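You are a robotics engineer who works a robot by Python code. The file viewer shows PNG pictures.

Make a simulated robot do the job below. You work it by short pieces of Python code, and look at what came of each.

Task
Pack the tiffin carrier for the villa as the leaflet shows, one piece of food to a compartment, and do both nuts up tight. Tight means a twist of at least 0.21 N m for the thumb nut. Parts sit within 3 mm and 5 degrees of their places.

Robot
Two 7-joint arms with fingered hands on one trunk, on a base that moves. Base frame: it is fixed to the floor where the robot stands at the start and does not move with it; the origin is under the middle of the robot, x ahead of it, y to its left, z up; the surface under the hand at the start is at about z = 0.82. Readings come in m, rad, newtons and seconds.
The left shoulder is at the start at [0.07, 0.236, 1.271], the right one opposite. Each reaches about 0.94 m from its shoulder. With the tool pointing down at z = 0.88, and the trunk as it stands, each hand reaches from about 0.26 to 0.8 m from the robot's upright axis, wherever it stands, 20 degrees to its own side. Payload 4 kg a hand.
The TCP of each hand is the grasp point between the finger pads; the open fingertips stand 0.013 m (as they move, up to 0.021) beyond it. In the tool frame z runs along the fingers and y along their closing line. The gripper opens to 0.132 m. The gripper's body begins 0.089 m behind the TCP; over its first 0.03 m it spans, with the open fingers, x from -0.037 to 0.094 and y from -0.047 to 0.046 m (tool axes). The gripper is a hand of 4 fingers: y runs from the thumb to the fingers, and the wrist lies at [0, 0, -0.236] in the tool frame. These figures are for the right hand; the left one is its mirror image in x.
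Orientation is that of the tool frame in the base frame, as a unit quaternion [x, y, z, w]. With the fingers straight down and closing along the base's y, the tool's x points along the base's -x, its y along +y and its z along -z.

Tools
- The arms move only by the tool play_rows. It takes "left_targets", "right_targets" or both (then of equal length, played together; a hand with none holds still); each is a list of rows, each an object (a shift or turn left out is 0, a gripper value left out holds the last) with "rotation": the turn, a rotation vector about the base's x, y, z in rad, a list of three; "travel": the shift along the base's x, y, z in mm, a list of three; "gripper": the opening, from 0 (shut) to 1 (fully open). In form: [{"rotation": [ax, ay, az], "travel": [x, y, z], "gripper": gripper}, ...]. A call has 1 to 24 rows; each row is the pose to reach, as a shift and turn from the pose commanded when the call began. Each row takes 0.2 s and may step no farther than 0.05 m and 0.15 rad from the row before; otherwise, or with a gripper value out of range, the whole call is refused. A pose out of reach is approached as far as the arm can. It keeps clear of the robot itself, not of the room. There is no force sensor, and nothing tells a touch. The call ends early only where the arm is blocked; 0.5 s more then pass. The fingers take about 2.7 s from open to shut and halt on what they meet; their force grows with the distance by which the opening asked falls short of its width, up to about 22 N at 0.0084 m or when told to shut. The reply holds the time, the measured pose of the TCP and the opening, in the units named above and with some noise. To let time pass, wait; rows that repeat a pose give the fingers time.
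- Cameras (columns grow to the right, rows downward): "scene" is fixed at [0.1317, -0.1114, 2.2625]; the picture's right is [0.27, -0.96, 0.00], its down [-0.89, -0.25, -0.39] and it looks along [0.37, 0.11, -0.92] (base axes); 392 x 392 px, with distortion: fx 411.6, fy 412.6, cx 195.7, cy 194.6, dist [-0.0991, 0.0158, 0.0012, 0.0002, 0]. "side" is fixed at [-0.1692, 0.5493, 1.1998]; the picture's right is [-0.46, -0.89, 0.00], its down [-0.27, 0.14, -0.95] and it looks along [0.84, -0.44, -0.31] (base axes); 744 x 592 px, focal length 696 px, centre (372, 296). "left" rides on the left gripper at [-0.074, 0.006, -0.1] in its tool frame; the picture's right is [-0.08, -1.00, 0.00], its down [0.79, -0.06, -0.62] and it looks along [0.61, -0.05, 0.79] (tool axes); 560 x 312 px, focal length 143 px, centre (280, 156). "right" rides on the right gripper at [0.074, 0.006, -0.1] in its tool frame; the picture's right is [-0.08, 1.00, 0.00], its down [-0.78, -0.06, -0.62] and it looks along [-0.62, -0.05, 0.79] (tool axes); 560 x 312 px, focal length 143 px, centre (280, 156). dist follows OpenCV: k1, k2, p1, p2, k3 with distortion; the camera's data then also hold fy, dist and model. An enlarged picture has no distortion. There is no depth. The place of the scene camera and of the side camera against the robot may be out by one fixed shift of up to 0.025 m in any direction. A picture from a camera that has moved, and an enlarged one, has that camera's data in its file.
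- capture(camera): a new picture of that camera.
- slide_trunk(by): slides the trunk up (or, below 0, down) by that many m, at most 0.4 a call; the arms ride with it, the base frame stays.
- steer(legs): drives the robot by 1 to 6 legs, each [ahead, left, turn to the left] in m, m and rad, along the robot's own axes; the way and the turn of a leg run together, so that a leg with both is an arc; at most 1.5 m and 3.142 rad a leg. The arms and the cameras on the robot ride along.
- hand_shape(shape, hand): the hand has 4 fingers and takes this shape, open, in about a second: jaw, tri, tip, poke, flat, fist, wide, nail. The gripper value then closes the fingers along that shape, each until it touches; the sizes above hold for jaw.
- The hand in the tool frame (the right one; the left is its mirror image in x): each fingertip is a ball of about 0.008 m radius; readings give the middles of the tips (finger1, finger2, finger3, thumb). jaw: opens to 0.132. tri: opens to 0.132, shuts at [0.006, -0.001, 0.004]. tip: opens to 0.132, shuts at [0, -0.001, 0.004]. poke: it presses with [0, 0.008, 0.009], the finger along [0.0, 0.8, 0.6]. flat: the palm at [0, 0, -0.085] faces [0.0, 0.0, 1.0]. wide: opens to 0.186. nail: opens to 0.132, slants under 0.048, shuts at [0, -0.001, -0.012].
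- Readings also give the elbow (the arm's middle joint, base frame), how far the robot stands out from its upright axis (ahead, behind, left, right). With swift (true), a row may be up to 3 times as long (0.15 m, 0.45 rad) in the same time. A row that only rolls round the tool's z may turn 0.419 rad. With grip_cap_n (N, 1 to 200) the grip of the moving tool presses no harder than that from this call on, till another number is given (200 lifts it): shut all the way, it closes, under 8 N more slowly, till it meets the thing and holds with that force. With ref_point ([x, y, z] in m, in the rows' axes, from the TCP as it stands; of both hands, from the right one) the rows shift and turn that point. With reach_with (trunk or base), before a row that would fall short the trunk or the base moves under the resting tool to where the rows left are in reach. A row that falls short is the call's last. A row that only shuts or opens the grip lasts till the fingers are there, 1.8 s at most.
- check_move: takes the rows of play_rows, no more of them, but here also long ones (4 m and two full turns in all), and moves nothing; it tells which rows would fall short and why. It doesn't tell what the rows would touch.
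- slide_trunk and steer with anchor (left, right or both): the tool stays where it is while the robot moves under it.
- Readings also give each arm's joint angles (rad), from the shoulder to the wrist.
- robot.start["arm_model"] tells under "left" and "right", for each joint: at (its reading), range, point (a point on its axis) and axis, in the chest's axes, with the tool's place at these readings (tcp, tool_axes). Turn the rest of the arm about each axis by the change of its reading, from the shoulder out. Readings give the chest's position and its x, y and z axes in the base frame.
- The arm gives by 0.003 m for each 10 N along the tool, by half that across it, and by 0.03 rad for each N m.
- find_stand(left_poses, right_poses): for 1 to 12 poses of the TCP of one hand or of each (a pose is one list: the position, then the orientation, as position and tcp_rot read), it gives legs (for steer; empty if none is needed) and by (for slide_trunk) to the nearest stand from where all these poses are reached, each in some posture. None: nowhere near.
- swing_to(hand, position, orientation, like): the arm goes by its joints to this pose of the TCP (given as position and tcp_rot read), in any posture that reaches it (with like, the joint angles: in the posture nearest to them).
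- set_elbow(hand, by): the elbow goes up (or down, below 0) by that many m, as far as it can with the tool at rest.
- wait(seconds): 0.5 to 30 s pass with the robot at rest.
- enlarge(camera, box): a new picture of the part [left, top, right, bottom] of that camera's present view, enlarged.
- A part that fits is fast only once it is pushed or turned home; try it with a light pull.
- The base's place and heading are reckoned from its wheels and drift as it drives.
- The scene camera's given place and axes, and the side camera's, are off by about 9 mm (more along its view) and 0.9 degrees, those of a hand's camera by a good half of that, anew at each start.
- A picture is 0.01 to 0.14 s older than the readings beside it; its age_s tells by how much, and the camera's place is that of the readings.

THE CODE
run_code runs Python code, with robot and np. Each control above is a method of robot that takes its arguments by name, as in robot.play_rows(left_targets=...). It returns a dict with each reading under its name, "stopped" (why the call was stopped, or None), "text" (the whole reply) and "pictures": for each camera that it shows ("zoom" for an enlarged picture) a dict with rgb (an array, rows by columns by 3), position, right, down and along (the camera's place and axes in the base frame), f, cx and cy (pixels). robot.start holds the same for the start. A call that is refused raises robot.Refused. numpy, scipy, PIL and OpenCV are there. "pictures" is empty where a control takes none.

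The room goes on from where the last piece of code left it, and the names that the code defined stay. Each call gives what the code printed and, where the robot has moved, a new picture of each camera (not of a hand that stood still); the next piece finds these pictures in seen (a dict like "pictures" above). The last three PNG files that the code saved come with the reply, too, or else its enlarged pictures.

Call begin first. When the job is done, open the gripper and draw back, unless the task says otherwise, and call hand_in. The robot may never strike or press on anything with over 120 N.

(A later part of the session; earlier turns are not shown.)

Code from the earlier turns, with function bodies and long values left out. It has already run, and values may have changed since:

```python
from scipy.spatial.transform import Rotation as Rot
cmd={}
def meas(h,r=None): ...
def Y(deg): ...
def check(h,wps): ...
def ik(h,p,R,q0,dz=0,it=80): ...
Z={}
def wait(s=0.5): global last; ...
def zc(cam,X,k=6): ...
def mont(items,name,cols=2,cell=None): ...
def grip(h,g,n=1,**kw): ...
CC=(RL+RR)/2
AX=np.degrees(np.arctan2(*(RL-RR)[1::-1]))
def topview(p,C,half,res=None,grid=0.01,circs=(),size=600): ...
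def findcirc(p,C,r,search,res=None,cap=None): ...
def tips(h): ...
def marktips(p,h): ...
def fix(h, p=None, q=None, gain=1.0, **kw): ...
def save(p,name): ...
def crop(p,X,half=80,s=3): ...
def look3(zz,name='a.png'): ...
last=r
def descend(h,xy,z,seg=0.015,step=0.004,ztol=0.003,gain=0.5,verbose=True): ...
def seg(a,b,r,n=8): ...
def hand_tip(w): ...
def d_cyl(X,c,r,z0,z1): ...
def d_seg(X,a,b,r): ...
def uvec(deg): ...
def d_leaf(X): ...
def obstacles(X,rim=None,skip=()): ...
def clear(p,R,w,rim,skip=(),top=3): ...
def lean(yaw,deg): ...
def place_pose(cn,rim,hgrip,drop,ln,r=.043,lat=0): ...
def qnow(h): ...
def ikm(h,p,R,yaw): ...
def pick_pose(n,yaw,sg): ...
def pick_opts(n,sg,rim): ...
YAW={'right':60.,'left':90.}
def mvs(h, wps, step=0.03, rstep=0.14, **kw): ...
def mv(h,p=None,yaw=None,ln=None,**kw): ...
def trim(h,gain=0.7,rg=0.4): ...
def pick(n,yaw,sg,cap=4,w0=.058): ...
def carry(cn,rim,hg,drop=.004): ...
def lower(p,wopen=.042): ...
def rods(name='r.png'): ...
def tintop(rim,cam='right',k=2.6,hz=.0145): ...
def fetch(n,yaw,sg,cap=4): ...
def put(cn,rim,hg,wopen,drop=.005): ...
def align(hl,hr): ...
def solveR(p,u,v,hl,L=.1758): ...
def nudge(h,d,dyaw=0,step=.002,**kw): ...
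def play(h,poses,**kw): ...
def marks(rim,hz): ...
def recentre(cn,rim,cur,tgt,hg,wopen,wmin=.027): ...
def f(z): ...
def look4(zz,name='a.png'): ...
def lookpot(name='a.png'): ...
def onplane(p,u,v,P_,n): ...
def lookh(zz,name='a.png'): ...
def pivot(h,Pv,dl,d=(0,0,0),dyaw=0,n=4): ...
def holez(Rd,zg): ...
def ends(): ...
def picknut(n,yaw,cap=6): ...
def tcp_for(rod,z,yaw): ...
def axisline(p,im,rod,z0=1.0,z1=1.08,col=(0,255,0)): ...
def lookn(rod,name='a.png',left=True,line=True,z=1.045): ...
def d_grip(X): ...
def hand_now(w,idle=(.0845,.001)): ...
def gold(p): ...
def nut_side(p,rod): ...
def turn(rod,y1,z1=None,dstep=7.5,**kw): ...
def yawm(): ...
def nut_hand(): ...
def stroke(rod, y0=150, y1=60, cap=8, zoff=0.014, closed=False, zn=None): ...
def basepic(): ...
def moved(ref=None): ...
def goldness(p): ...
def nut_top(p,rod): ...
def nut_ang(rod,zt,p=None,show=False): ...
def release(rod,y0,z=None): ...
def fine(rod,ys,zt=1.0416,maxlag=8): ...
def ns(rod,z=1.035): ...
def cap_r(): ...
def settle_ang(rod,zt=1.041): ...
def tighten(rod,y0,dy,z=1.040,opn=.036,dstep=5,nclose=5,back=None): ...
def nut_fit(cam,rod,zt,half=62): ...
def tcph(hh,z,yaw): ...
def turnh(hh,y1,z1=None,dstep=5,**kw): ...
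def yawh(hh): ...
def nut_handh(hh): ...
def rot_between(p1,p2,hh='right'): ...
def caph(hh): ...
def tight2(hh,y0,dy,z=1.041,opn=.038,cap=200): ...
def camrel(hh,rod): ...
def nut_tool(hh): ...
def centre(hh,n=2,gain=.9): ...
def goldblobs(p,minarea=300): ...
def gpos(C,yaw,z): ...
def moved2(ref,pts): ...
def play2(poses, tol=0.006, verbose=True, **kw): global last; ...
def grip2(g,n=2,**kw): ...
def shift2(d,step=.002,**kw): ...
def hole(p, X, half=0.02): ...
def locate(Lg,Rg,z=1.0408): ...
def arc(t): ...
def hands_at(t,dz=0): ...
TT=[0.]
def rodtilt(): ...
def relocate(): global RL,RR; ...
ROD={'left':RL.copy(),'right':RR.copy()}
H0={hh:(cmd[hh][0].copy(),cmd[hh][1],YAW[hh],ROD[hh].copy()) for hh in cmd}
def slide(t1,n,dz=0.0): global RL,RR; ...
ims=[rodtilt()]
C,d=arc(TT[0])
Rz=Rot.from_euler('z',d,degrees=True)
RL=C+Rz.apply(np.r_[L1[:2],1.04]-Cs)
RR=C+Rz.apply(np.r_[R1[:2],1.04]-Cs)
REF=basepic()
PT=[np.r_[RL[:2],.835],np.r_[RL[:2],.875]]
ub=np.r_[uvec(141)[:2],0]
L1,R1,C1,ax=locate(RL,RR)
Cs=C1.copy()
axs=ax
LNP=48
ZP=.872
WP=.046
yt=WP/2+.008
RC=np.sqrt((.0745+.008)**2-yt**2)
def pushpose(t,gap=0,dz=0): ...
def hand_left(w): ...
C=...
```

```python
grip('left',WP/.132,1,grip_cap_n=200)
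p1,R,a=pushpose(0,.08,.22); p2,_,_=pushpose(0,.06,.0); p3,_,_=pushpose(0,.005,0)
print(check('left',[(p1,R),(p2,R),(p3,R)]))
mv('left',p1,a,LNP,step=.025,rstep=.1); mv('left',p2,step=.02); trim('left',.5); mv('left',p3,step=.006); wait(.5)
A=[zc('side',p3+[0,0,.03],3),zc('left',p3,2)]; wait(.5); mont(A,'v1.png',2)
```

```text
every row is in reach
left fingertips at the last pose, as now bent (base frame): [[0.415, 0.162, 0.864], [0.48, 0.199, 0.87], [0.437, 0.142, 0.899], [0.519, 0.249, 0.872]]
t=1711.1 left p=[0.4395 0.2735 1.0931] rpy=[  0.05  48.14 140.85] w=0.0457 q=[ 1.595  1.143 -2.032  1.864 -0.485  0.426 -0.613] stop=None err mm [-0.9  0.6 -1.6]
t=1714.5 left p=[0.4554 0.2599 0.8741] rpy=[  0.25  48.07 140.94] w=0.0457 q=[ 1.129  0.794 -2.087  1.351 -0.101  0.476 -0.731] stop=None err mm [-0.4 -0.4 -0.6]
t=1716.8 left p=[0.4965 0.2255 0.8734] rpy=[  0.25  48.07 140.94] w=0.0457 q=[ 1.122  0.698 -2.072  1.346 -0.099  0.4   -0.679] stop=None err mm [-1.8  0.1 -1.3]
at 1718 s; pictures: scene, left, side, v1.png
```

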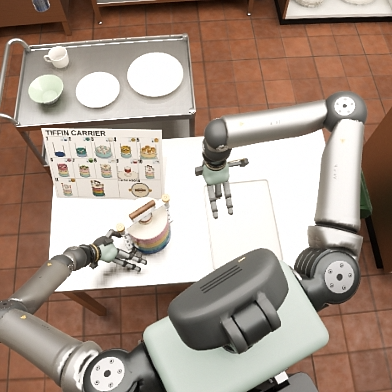

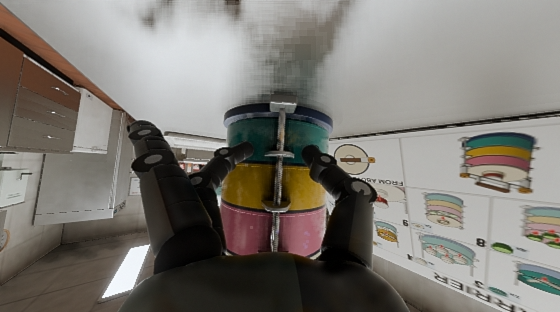

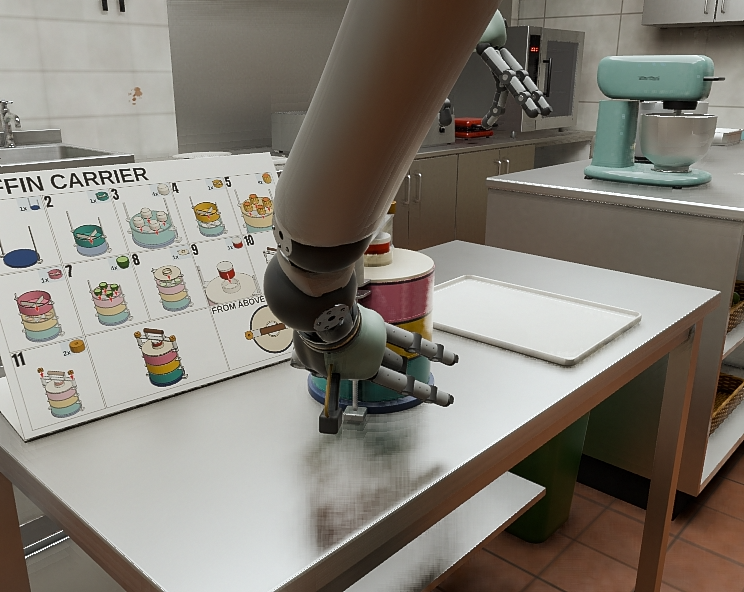

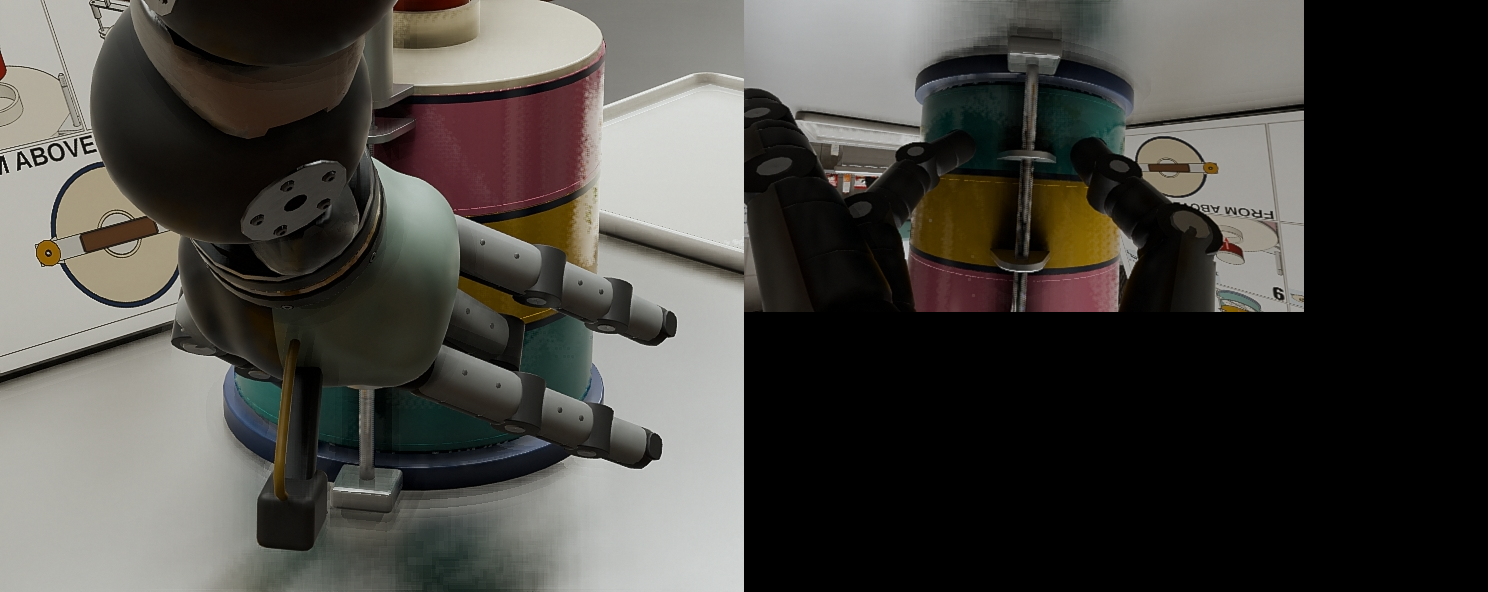

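```python
TT[0]=0
def push(t1,n,gap=-.003):
    poses=[]
    for i in range(1,n+1):
        p,R,a=pushpose(TT[0]+(t1-TT[0])*i/n,gap); poses.append((p,R,None))
    play('left',poses,tol=.009); TT[0]=t1; YAW['left']=a; wait(.5)
    C,d=arc(t1); u_=np.r_[.0879*uvec(a)[:2],0]
    L,R,Cn,an_=locate(C+u_,C-u_); print('  t',t1,'lag',np.round((Cn-C)[:2]*1000,1),round(an_-a,1),last['left_grip_width'],last['left_fingertips'][1::2]); return L,R,Cn,an_,np.linalg.norm((Cn-C)[:2]),an_-a
mv('left',pushpose(0,-.002)[0],step=.002,tol=.009)
for t in (.12,.3,.5):
    o=push(t,9)
    if o[4]>.009 or abs(o[5])>7: break
```

```text
t=1719.0 left p=[0.5019 0.2215 0.8734] rpy=[  0.29  48.14 141.12] w=0.0459 q=[ 1.122  0.688 -2.066  1.347 -0.103  0.387 -0.675] stop=None err mm [-1.8  0.6 -1.3]
t=1721.3 left p=[0.5083 0.2235 0.8732] rpy=[  0.02  47.86 137.55] w=0.0475 q=[ 1.138  0.646 -2.079  1.286 -0.131  0.449 -0.7  ] stop=None err mm [-4.9  4.4 -1.5]
L [0.5058 0.2328 1.0408] R [0.6346 0.115  1.0408] len 174.5 axis 137.5 centre [0.5702 0.1739 1.0408] off [-31.   49.7]
  t 0.12 lag [0.1 5.9] 0.5 0.0464 [[0.0001, 0.0327, 0.0048], [0.0011, -0.0304, 0.003]]
SHORT t=1724.1 left p=[0.5187 0.2225 0.8729] rpy=[ -0.03  47.97 132.36] w=0.0462 q=[ 1.157  0.574 -2.101  1.187 -0.162  0.553 -0.737] stop=None err [-0.0074  0.0061 -0.0018]
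Traceback (most recent call last):
  File "code187", line 11, in <module>
    o=push(t,9)
  File "code187", line 6, in push
    play('left',poses,tol=.009); TT[0]=t1; YAW['left']=a; wait(.5)
    ~~~~^^^^^^^^^^^^^^^^^^^^^^^
  File "code56", line 11, in play
    return _play(h,poses,**kw)
  File "code16", line 12, in play
    print('SHORT',brief(r,h),'err',p-cmd[h][0]); resync(r,[h]); raise Short(r['stopped'])
                                                                ^^^^^^^^^^^^^^^^^^^^^^^^^
Short: None
at 1724 s; pictures: scene, left, side, 3953_zoom.png, 3955_zoom.png
```

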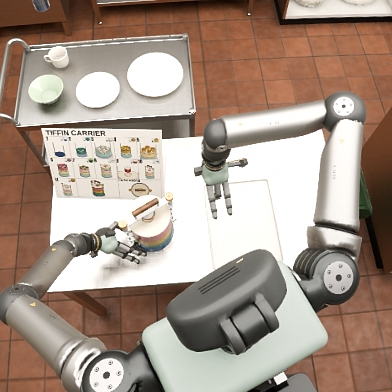

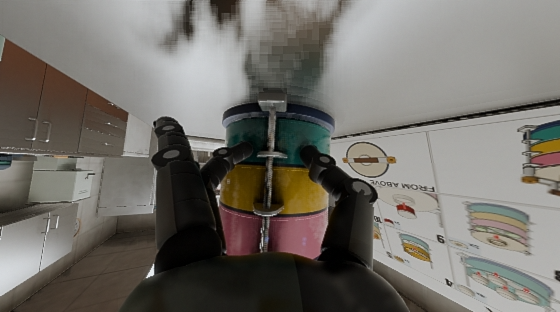

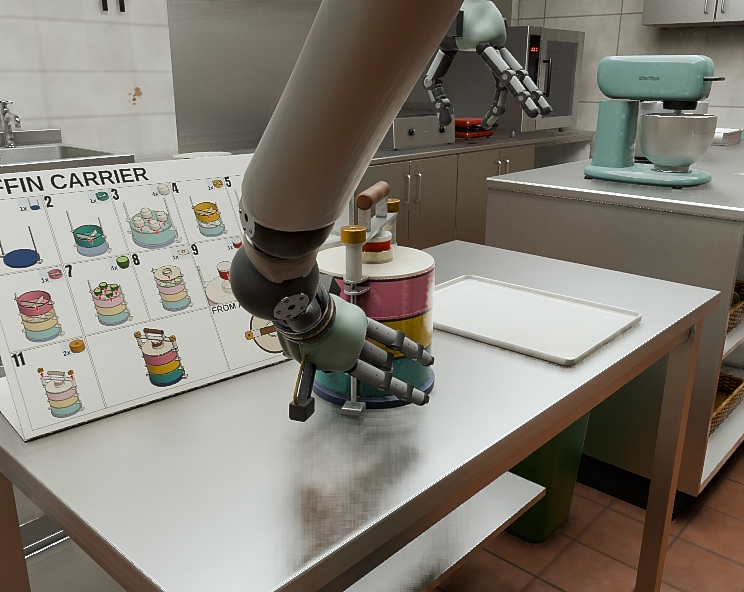

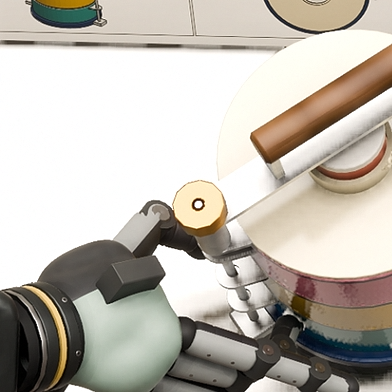

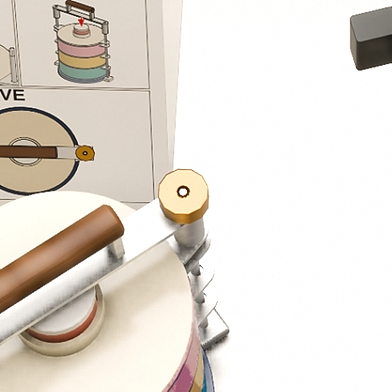

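```python
p,R,a=pushpose(.3,-.003); cmd['left']=(p,R); TT[0]=.3; YAW['left']=a; wait(.5); print(meas('left')[0]-p,last['left_fingertips'])
C,d=arc(.3); u_=np.r_[.0879*uvec(a)[:2],0]; print('aim',C,a)
L,R_,Cn,an_=locate(C+u_+[-.003,.008,0],C-u_+[-.003,.008,0])
A=[zc('side',np.r_[Cn[:2],.86],4),zc('right',np.r_[Cn[:2],.84],6),zc('left',p,2)]; wait(.5); mont(A,'v2.png',3)
```

```text
[-0.0074  0.0061 -0.0018] [[-0.0225, 0.0941, -0.0054], [0.0001, 0.0312, 0.0048], [0.0233, 0.0905, -0.0017], [0.0011, -0.0304, 0.003]]
aim [0.578  0.1603 1.0408] 131.78265256158522
L [0.5176 0.2282 1.0408] R [0.6401 0.107  1.0408] len 172.4 axis 135.3 centre [0.5788 0.1676 1.0408] off [-22.4  43.4]
at 1725 s; pictures: scene, side
```

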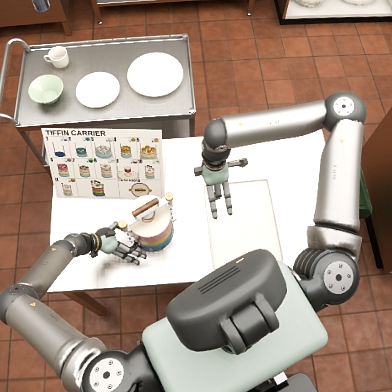

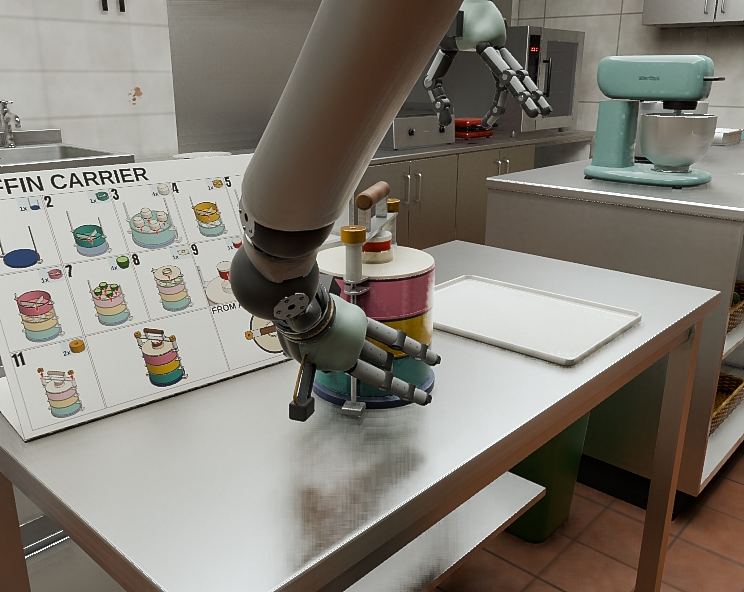

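```python
mont(A,'v3.png',2)
print(Cn, last['left_joint angles'])
```

```text
[0.5788 0.1676 1.0408] [1.157, 0.574, -2.103, 1.187, -0.162, 0.553, -0.737]
at 1725 s; pictures: v3.png
```

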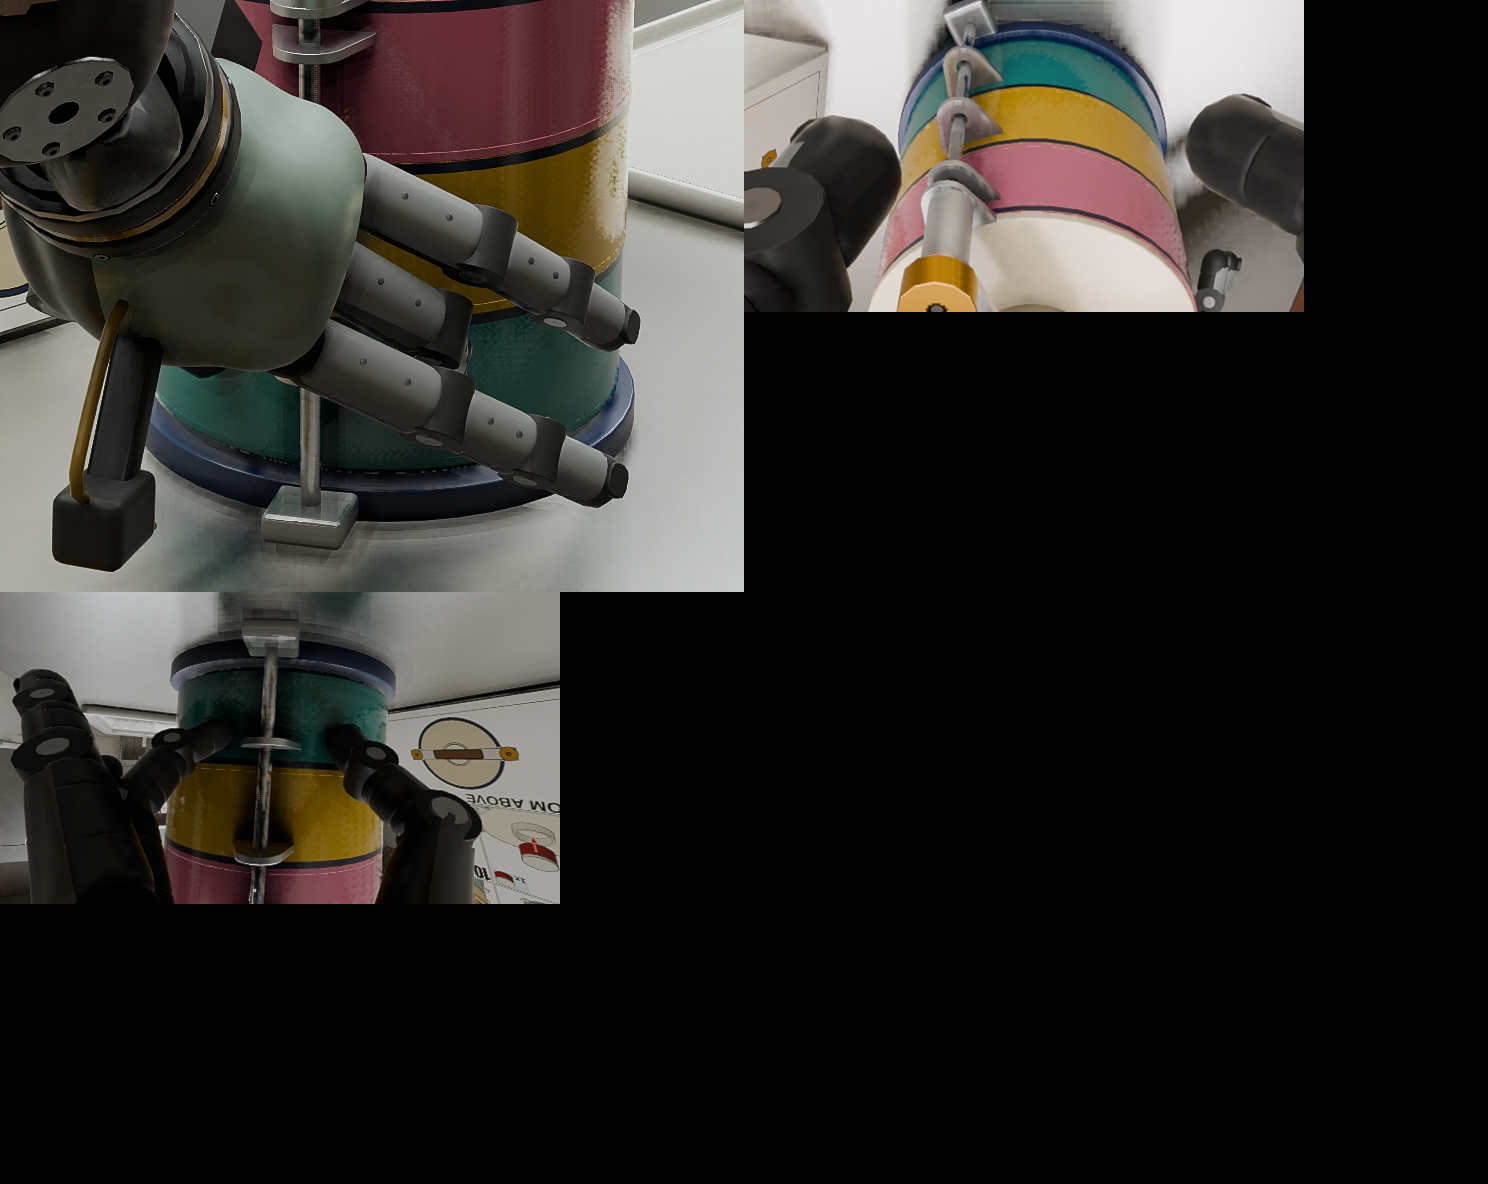

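```python
def push(t1,n,gap=-.003):
    poses=[]
    for i in range(1,n+1):
        p,R,a=pushpose(TT[0]+(t1-TT[0])*i/n,gap); poses.append((p,R,None))
    play('left',poses,tol=.02); TT[0]=t1; YAW['left']=a; wait(.5); e=np.linalg.norm(meas('left')[0]-p)
    C,d=arc(t1); u_=np.r_[.0879*uvec(a)[:2],0]; o=np.array([-.001,.007,0])
    L,R,Cn,an_=locate(C+u_+o,C-u_+o); print('  t',t1,'lag',np.round((Cn-C)[:2]*1000,1),round(an_-a,1),last['left_grip_width'],last['left_fingertips'][1::2]); return L,R,Cn,an_,e,np.linalg.norm(L-R)
for t in (.4,.5):
    o=push(t,6)
    if o[4]>.0125 or o[5]<.169: break
A=[zc('side',np.r_[o[2][:2],.86],4),zc('left',meas('left')[0],2)]; wait(.5); mont(A,'v4.png',2)
```

```text
t=1726.8 left p=[0.5292 0.2224 0.8726] rpy=[  0.11  47.6  129.16] w=0.0456 q=[ 1.171  0.527 -2.119  1.131 -0.185  0.607 -0.754] stop=None err mm [-4.   8.  -2.1]
L [0.5236 0.2228 1.0408] R [0.6451 0.1011 1.0408] len 172.0 axis 134.9 centre [0.5844 0.1619 1.0408] off [-16.9  37.7]
  t 0.4 lag [2.3 6.2] 6.1 0.0459 [[0.0005, 0.03, 0.0052], [-0.0002, -0.0319, 0.0032]]
t=1729.0 left p=[0.5353 0.2194 0.8735] rpy=[  0.05  47.7  126.61] w=0.0459 q=[ 1.176  0.485 -2.133  1.072 -0.194  0.663 -0.771] stop=None err mm [-4.8  7.4 -1.2]
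L [0.5287 0.2217 1.0408] R [0.6475 0.096  1.0408] len 172.9 axis 133.4 centre [0.5881 0.1589 1.0408] off [-13.1  34.7]
  t 0.5 lag [2.2 8. ] 7.5 0.0459 [[-0.0001, 0.0318, 0.0046], [-0.0002, -0.0319, 0.0032]]
at 1730 s; pictures: scene, left, side, v4.png
```

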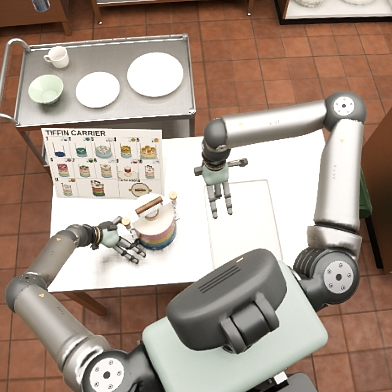

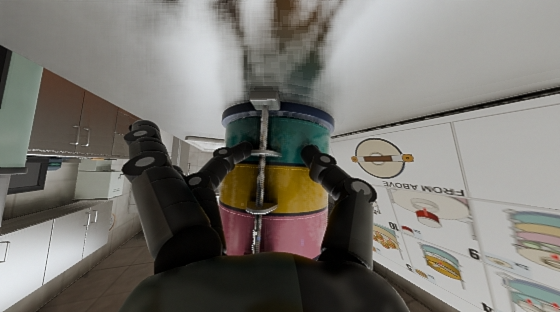

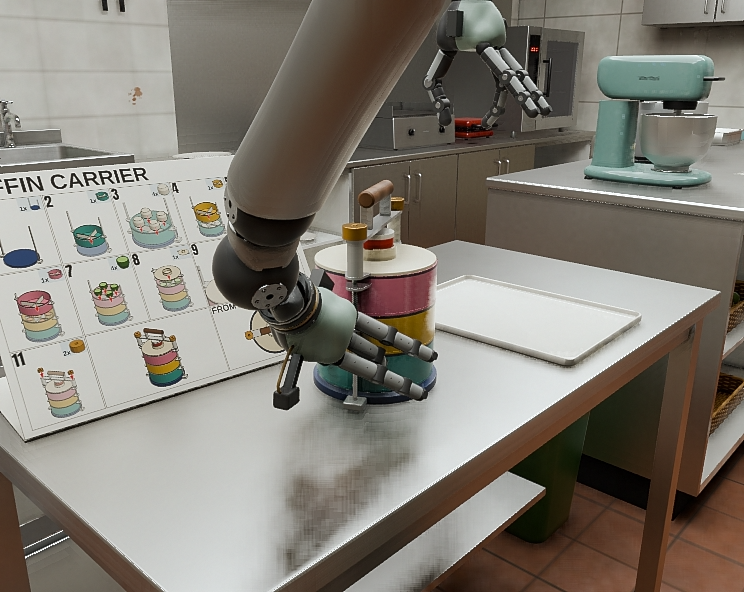

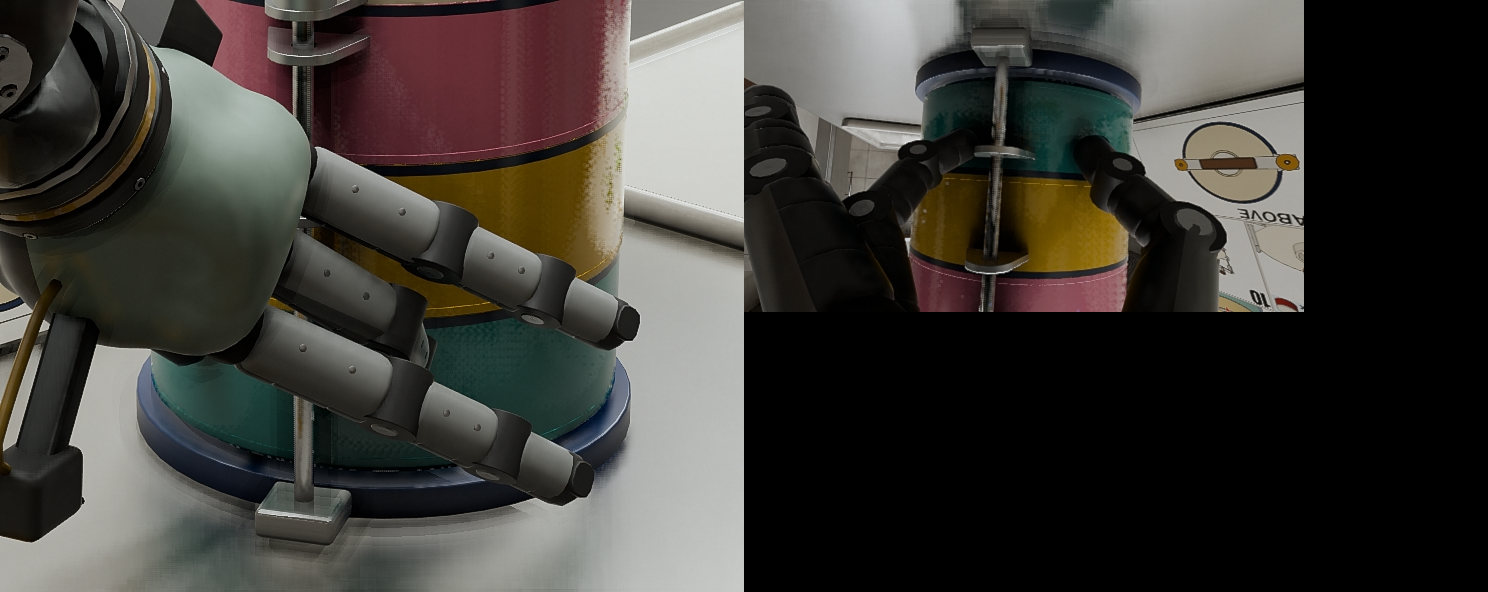

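```python
for t in (.62,.74,.86,1.0):
    o=push(t,7)
    if o[4]>.0125 or o[5]<.169 or o[2][0]>.612: break
A=[zc('side',np.r_[o[2][:2],.86],4),zc('left',meas('left')[0],2)]; wait(.5); mont(A,'v5.png',2)
```

```text
t=1731.9 left p=[0.5435 0.2161 0.8732] rpy=[  0.1   47.51 123.27] w=0.046 q=[ 1.185  0.428 -2.155  1.002 -0.211  0.724 -0.792] stop=None err mm [-4.7  7.4 -1.5]
L [0.5285 0.2147 1.0408] R [0.6493 0.087  1.0408] len 175.8 axis 133.4 centre [0.5889 0.1509 1.0408] off [-12.3  26.7]
  t 0.62 lag [-1.3  6. ] 11.0 0.0464 [[0.0002, 0.0313, 0.0051], [-0.0002, -0.0319, 0.0032]]
t=1734.3 left p=[0.5528 0.2145 0.8738] rpy=[  0.16  47.92 120.04] w=0.0464 q=[ 1.183  0.368 -2.178  0.913 -0.218  0.805 -0.813] stop=None err mm [-3.4  9.6 -0.9]
L [0.5398 0.2175 1.0408] R [0.6504 0.0794 1.0408] len 176.9 axis 128.7 centre [0.5951 0.1485 1.0408] off [-6.1 24.3]
  t 0.74 lag [0.9 9.9] 9.9 0.0464 [[-0.0001, 0.032, 0.0064], [-0.0002, -0.0319, 0.0032]]
t=1736.6 left p=[0.5616 0.2103 0.874 ] rpy=[ -0.1   47.9  116.16] w=0.0465 q=[ 1.18   0.3   -2.211  0.819 -0.222  0.885 -0.836] stop=None err mm [-2.2  9.7 -0.7]
L [0.555  0.2104 1.0408] R [0.6509 0.0687 1.0408] len 171.1 axis 124.1 centre [0.6029 0.1396 1.0408] off [ 1.7 15.4]
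  t 0.86 lag [5.2 7.5] 8.8 0.046 [[-0.0001, 0.0311, 0.0052], [0.0002, -0.0325, 0.0038]]
t=1739.0 left p=[0.5721 0.2022 0.8735] rpy=[ -0.12  47.94 111.8 ] w=0.0472 q=[ 1.169  0.211 -2.258  0.689 -0.222  0.988 -0.855] stop=None err mm [-0.3  7.2 -1.2]
L [0.5551 0.2047 1.0408] R [0.6502 0.0568 1.0408] len 175.9 axis 122.7 centre [0.6027 0.1307 1.0408] off [1.4 6.5]
  t 1.0 lag [1.4 6.5] 11.6 0.0464 [[-0.0001, 0.0311, 0.0052], [-0.0004, -0.0325, 0.003]]
at 1740 s; pictures: scene, left, side, v5.png
```

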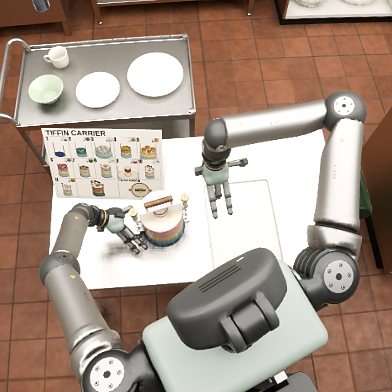

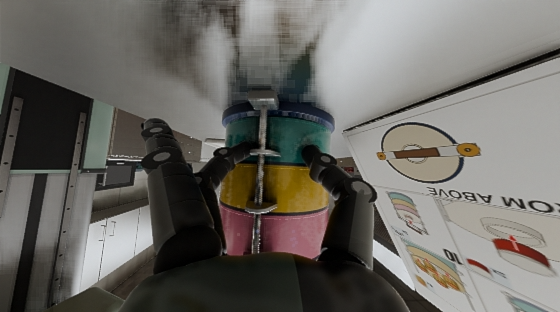

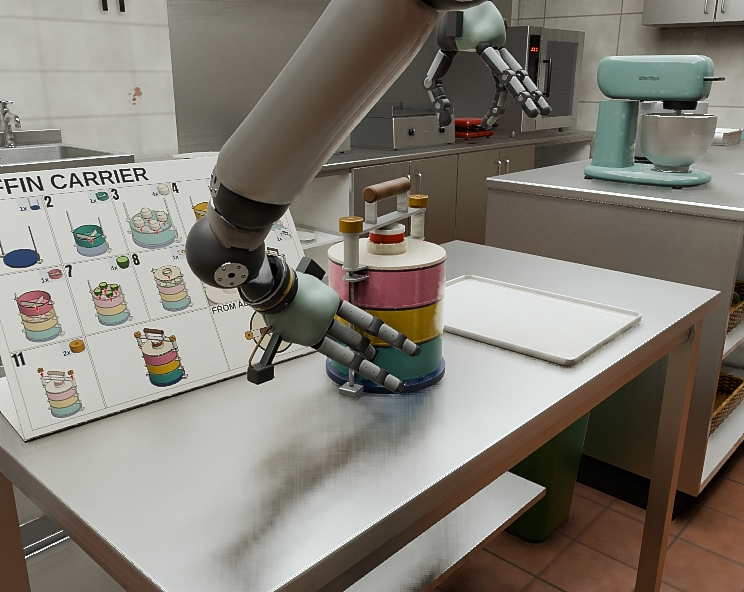

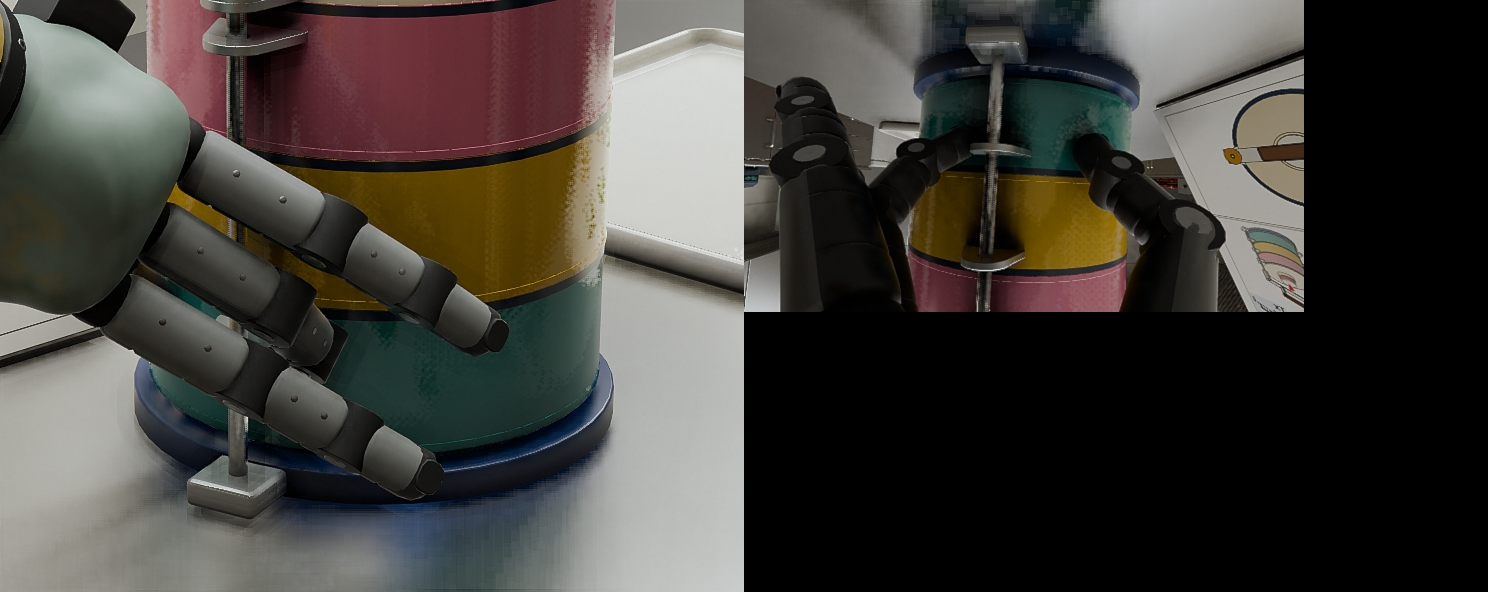

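```python
a=YAW['left']; out=np.r_[uvec(a+6)[:2],0]
mv('left',cmd['left'][0]+out*.016,step=.0015,tol=.02); mv('left',cmd['left'][0]+out*.05,step=.006); 
mv('left',cmd['left'][0]+out*.02+[-.04,0,.22],step=.025); mv('left',[.50,.35,1.18],122,0,step=.025,rstep=.1); wait(.5)
L1,R1,C1,ax=locate(o[0],o[1])
A=[zc('side',np.r_[C1[:2],.94],2.3),zc('side',np.r_[C1[:2],1.01],5)]; wait(.5); mont(A,'v6.png',2)
```

```text
t=1743.3 left p=[0.5643 0.2103 0.8747] rpy=[  0.04  48.11 111.07] w=0.0447 q=[ 1.166  0.216 -2.269  0.665 -0.213  1.026 -0.866] stop=None err mm [-0.8  1.1  0. ]
t=1745.6 left p=[0.5421 0.2547 0.8738] rpy=[  0.04  48.11 111.07] w=0.0447 q=[ 1.133  0.223 -2.306  0.513 -0.182  1.162 -0.885] stop=None err mm [-0.2  1.  -0.9]
t=1748.6 left p=[0.4912 0.2719 1.0935] rpy=[  0.13  48.21 111.04] w=0.0447 q=[ 1.712  0.686 -2.248  1.4   -0.524  0.949 -0.916] stop=None err mm [-2.   0.4 -1.2]
t=1751.4 left p=[0.499  0.3497 1.1789] rpy=[ -0.27   0.25 122.26] w=0.0447 q=[ 2.03   0.44  -2.203  1.482 -1.175  0.445 -0.742] stop=None err mm [-1.  -0.3 -1.1]
L [0.5652 0.2053 1.0408] R [0.6502 0.0568 1.0408] len 171.1 axis 119.8 centre [0.6077 0.131  1.0408] off [6.5 6.8]
at 1752 s; pictures: scene, left, side, v6.png
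```

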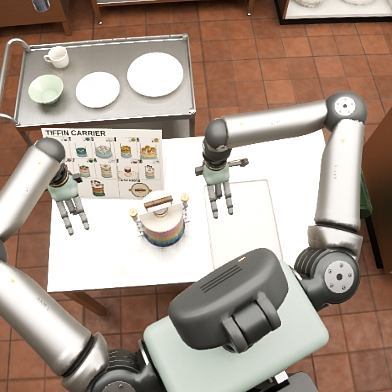

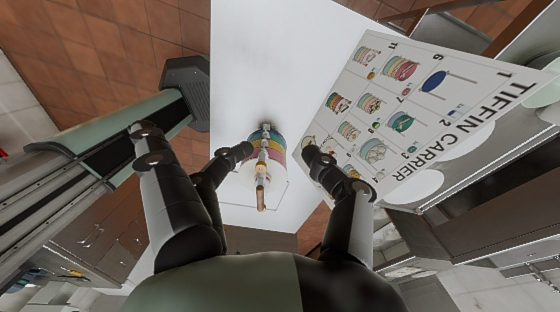

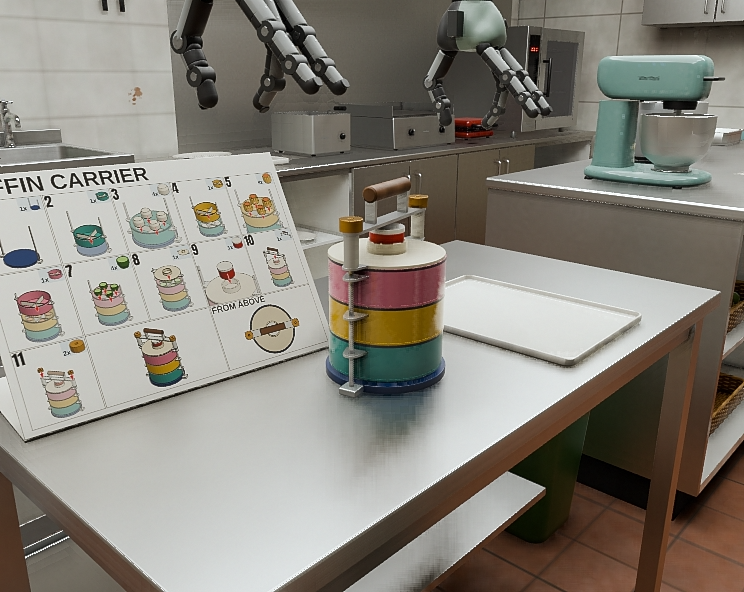

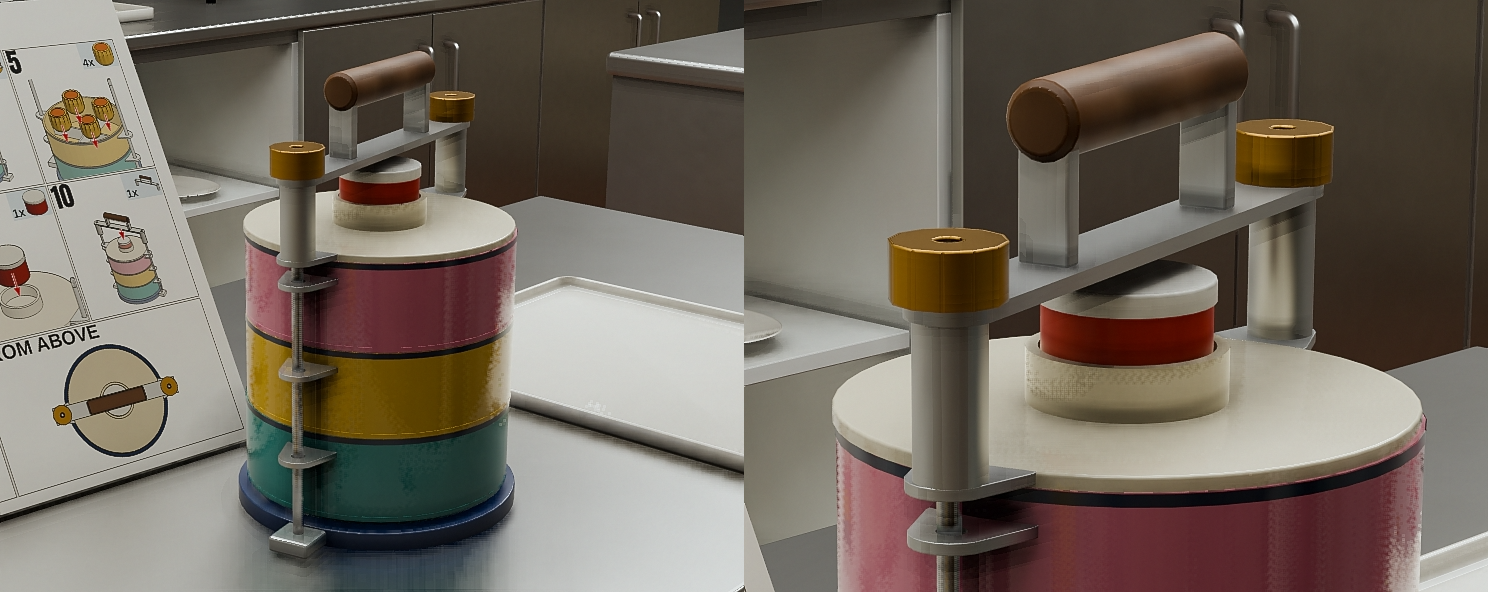

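```python
L1=np.array([.5551,.2047,1.0408]); R1=np.array([.6502,.0568,1.0408]); C1=(L1+R1)/2; ax=122.7
pv=np.r_[C1[:2]+.12*uvec(ax+90)[:2],1.10]; print(pv,ikm('right',pv,Y(ax-90),ax-90))
grip('right',.1/.132,2)
mvs('right',[([.56,-.02,1.13],80,0),(pv,ax-90,0),(pv-[0,0,.06],ax-90,0)],step=.025); wait(.5)
PC=np.r_[C1[:2],1.0]
A=[crop(zc('right',PC,6),PC,150,2),crop(zc('side',PC,6),PC,150,2),crop(Z['hs'],np.r_[CC[:2],1.0],100,3)]
wait(.5); mont(A,'w1.png',3)
```

```text
[0.5017 0.0659 1.1   ] (np.float64(0.4), array([ 1.9066,  0.1733, -2.0452,  1.977 , -1.0664,  0.1478,  1.9251]))
t=1757.5 right p=[0.5016 0.0659 1.0392] rpy=[-0.41  0.24 32.88] w=0.098 q=[ 1.689  0.187 -1.986  1.902 -1.166 -0.014  1.85 ] stop=None err mm [-0.1 -0.  -0.8]
at 1758 s; pictures: scene, right, side, w1.png
```

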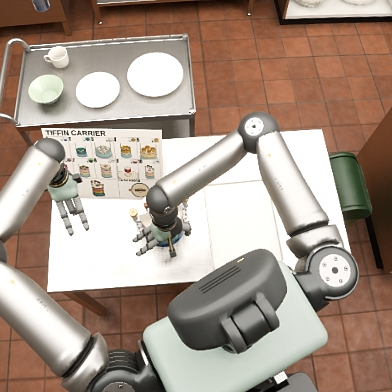

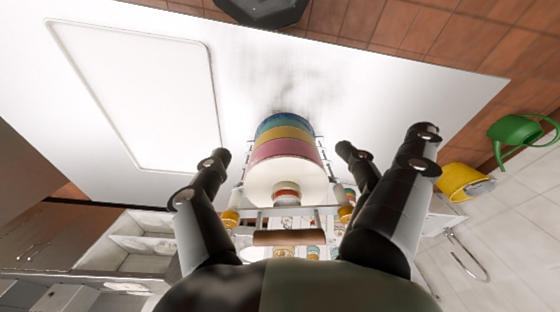

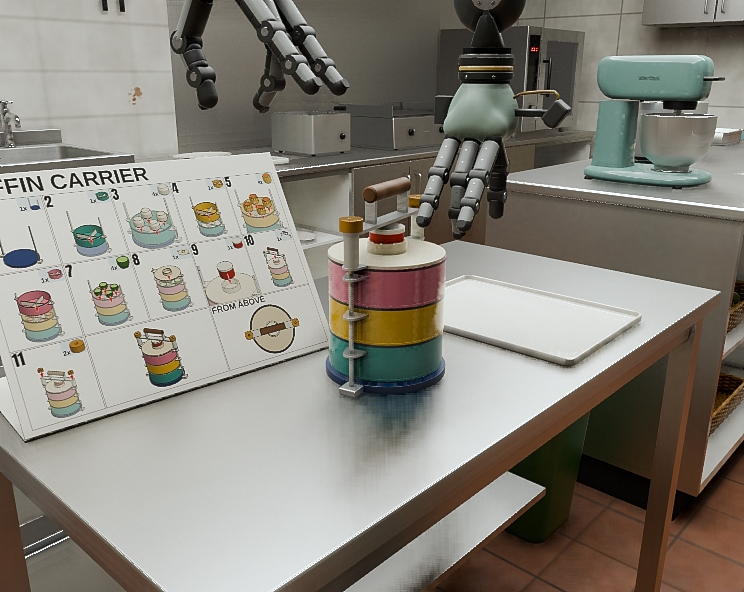

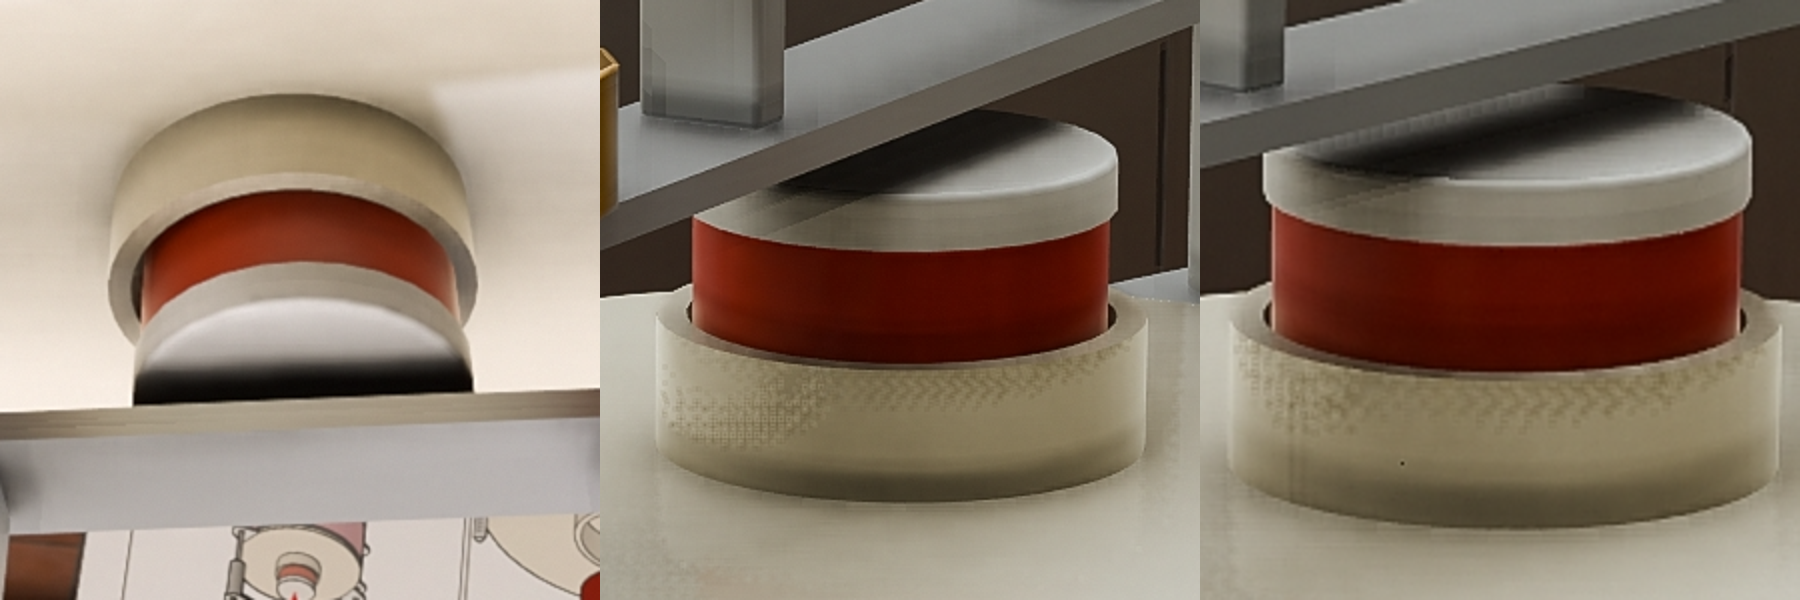

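```python
CC0=CC.copy(); AX0=AX
RL=np.r_[L1[:2],1.04]; RR=np.r_[R1[:2],1.04]; ROD={'left':RL.copy(),'right':RR.copy()}; NOh={'left':np.array([0,-.0013,0]),'right':np.array([0,-.0013,0])}
mvs('right',[(pv+[0,0,.03],None,0),([.58,0,1.135],80,0),(tcph('right',1.13,ax),ax,0)],step=.025,verbose=False)
grip('right',.042/.132,2,grip_cap_n=8); grip('left',.042/.132,2)
mv('right',tcph('right',1.062,ax),step=.012)
mv('left',tcph('left',1.15,ax),ax,0,step=.02,verbose=False); mv('left',tcph('left',1.062,ax),step=.012); wait(.5)
centre('left',2); centre('right',2)
shift2([0,0,-.022],.005); wait(.5); aL=centre('left',3); aR=centre('right',3)
print(nut_fit('left',RL,1.0408,60)[:3],nut_fit('right',RR,1.0408,60)[:3], ROD)
```

```text
t=1766.7 right p=[0.6472 0.0566 1.0621] rpy=[ -0.16   0.05 122.51] w=0.0425 q=[ 1.874  0.358 -2.222  1.759 -0.991  0.176 -0.045] stop=None err mm [-1.9  0.5  0.1]
t=1771.4 left p=[0.5531 0.2034 1.0616] rpy=[ -0.21   0.15 122.77] w=0.0421 q=[ 1.777  0.201 -2.105  1.536 -1.079  0.213 -0.398] stop=None err mm [-0.9 -0.6 -0.4]
left nut in tool [ 0.6 -3.3 20.7] angle 13.3
left nut in tool [-0.5 -1.5 20.7] angle 13.1
right nut in tool [-0.7 -4.  20.7] angle 25.7
right nut in tool [-0.1 -1.6 20.7] angle 25.8
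err {'left': array([-1.5, -0.8,  0.8]), 'right': array([-0.5, -0.9, -0.7])} w 0.0421 0.0425
left nut in tool [ 0.  -0.5 -1.3] angle 12.9
left nut in tool [-0.7 -1.3 -1.3] angle 13.1
left nut in tool [ 1.3 -1.6 -1.3] angle 13.0
right nut in tool [ 0.7 -1.5 -1.3] angle 25.8
right nut in tool [-0.  -1.5 -1.3] angle 26.2
(13.2, [1.23, -0.53], 0.017) (25.8, [-1.21, 0.96], 0.034) {'left': array([0.5568, 0.2045, 1.04  ]), 'right': array([0.6524, 0.0583, 1.04  ])}
at 1780 s; pictures: scene, right, left, side, 4081_zoom.png, 4083_zoom.png, 4085_zoom.png
```

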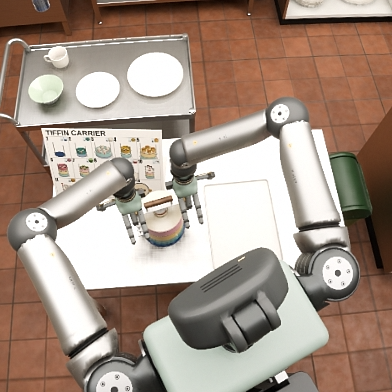

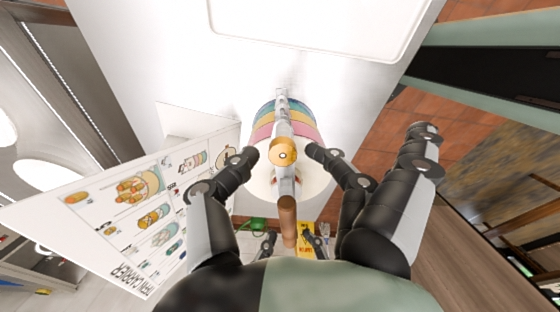

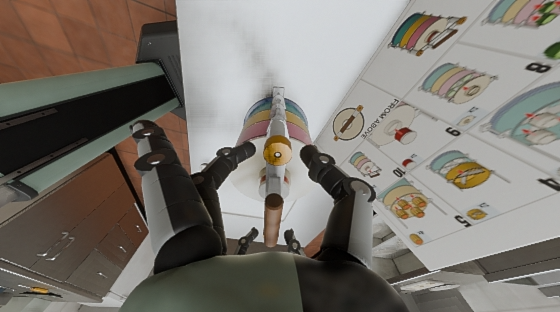

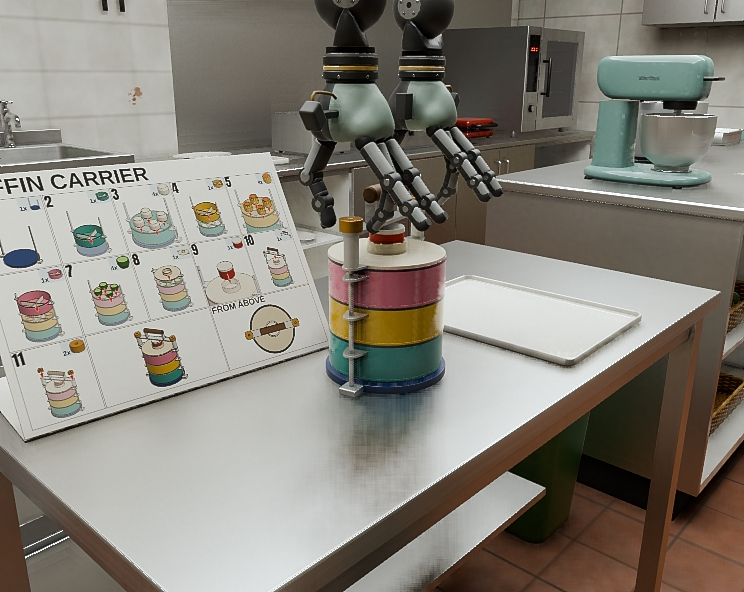

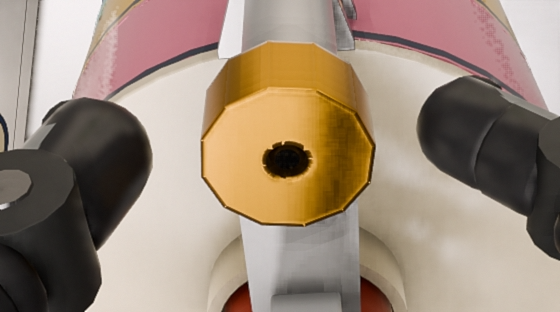

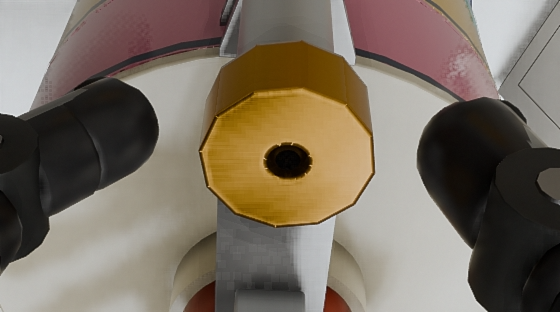

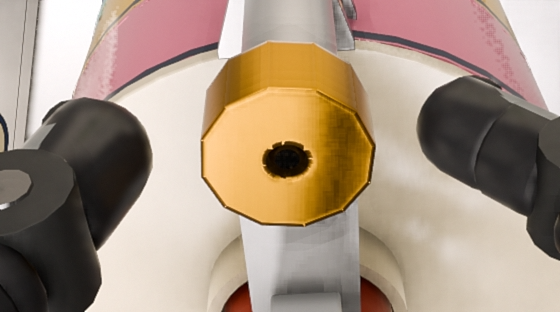

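```python
import linecache, inspect
from PIL import Image
r1=robot.capture(camera='scene'); r2=robot.capture(camera='side')
print(r2['text'][:1500])
Image.fromarray(r1['pictures']['scene']['rgb']).resize((1176,1176),Image.LANCZOS).save('s1.png')
Image.fromarray(r2['pictures']['side']['rgb']).save('s2.png')
import os
print([f for f in os.listdir('.') if f.endswith('.png')][:200])
```

```text
taken
['t6.png', 'j.png', 'r.png', 't.png', 't7.png', 'a.png', 'g.png', 't4.png', 'v1.png', 'c.png', 'h.png', 'u6.png', 'i.png', 'p.png', 'v2.png', 't8.png', 't3.png', 's2.png', 's1.png', 'd.png', 'u4.png', 'l.png', 'u3.png', 'e.png', 'v5.png', 'k.png', 'v3.png', 'u8.png', 't5.png', 'u5.png', 'q.png', 'v4.png', 'o.png', 't1.png', 'u1.png', 'w1.png', 'f.png', 'u2.png', 'm.png', 'v6.png', 'b.png']
at 1780 s; pictures: s1.png, s2.png
```

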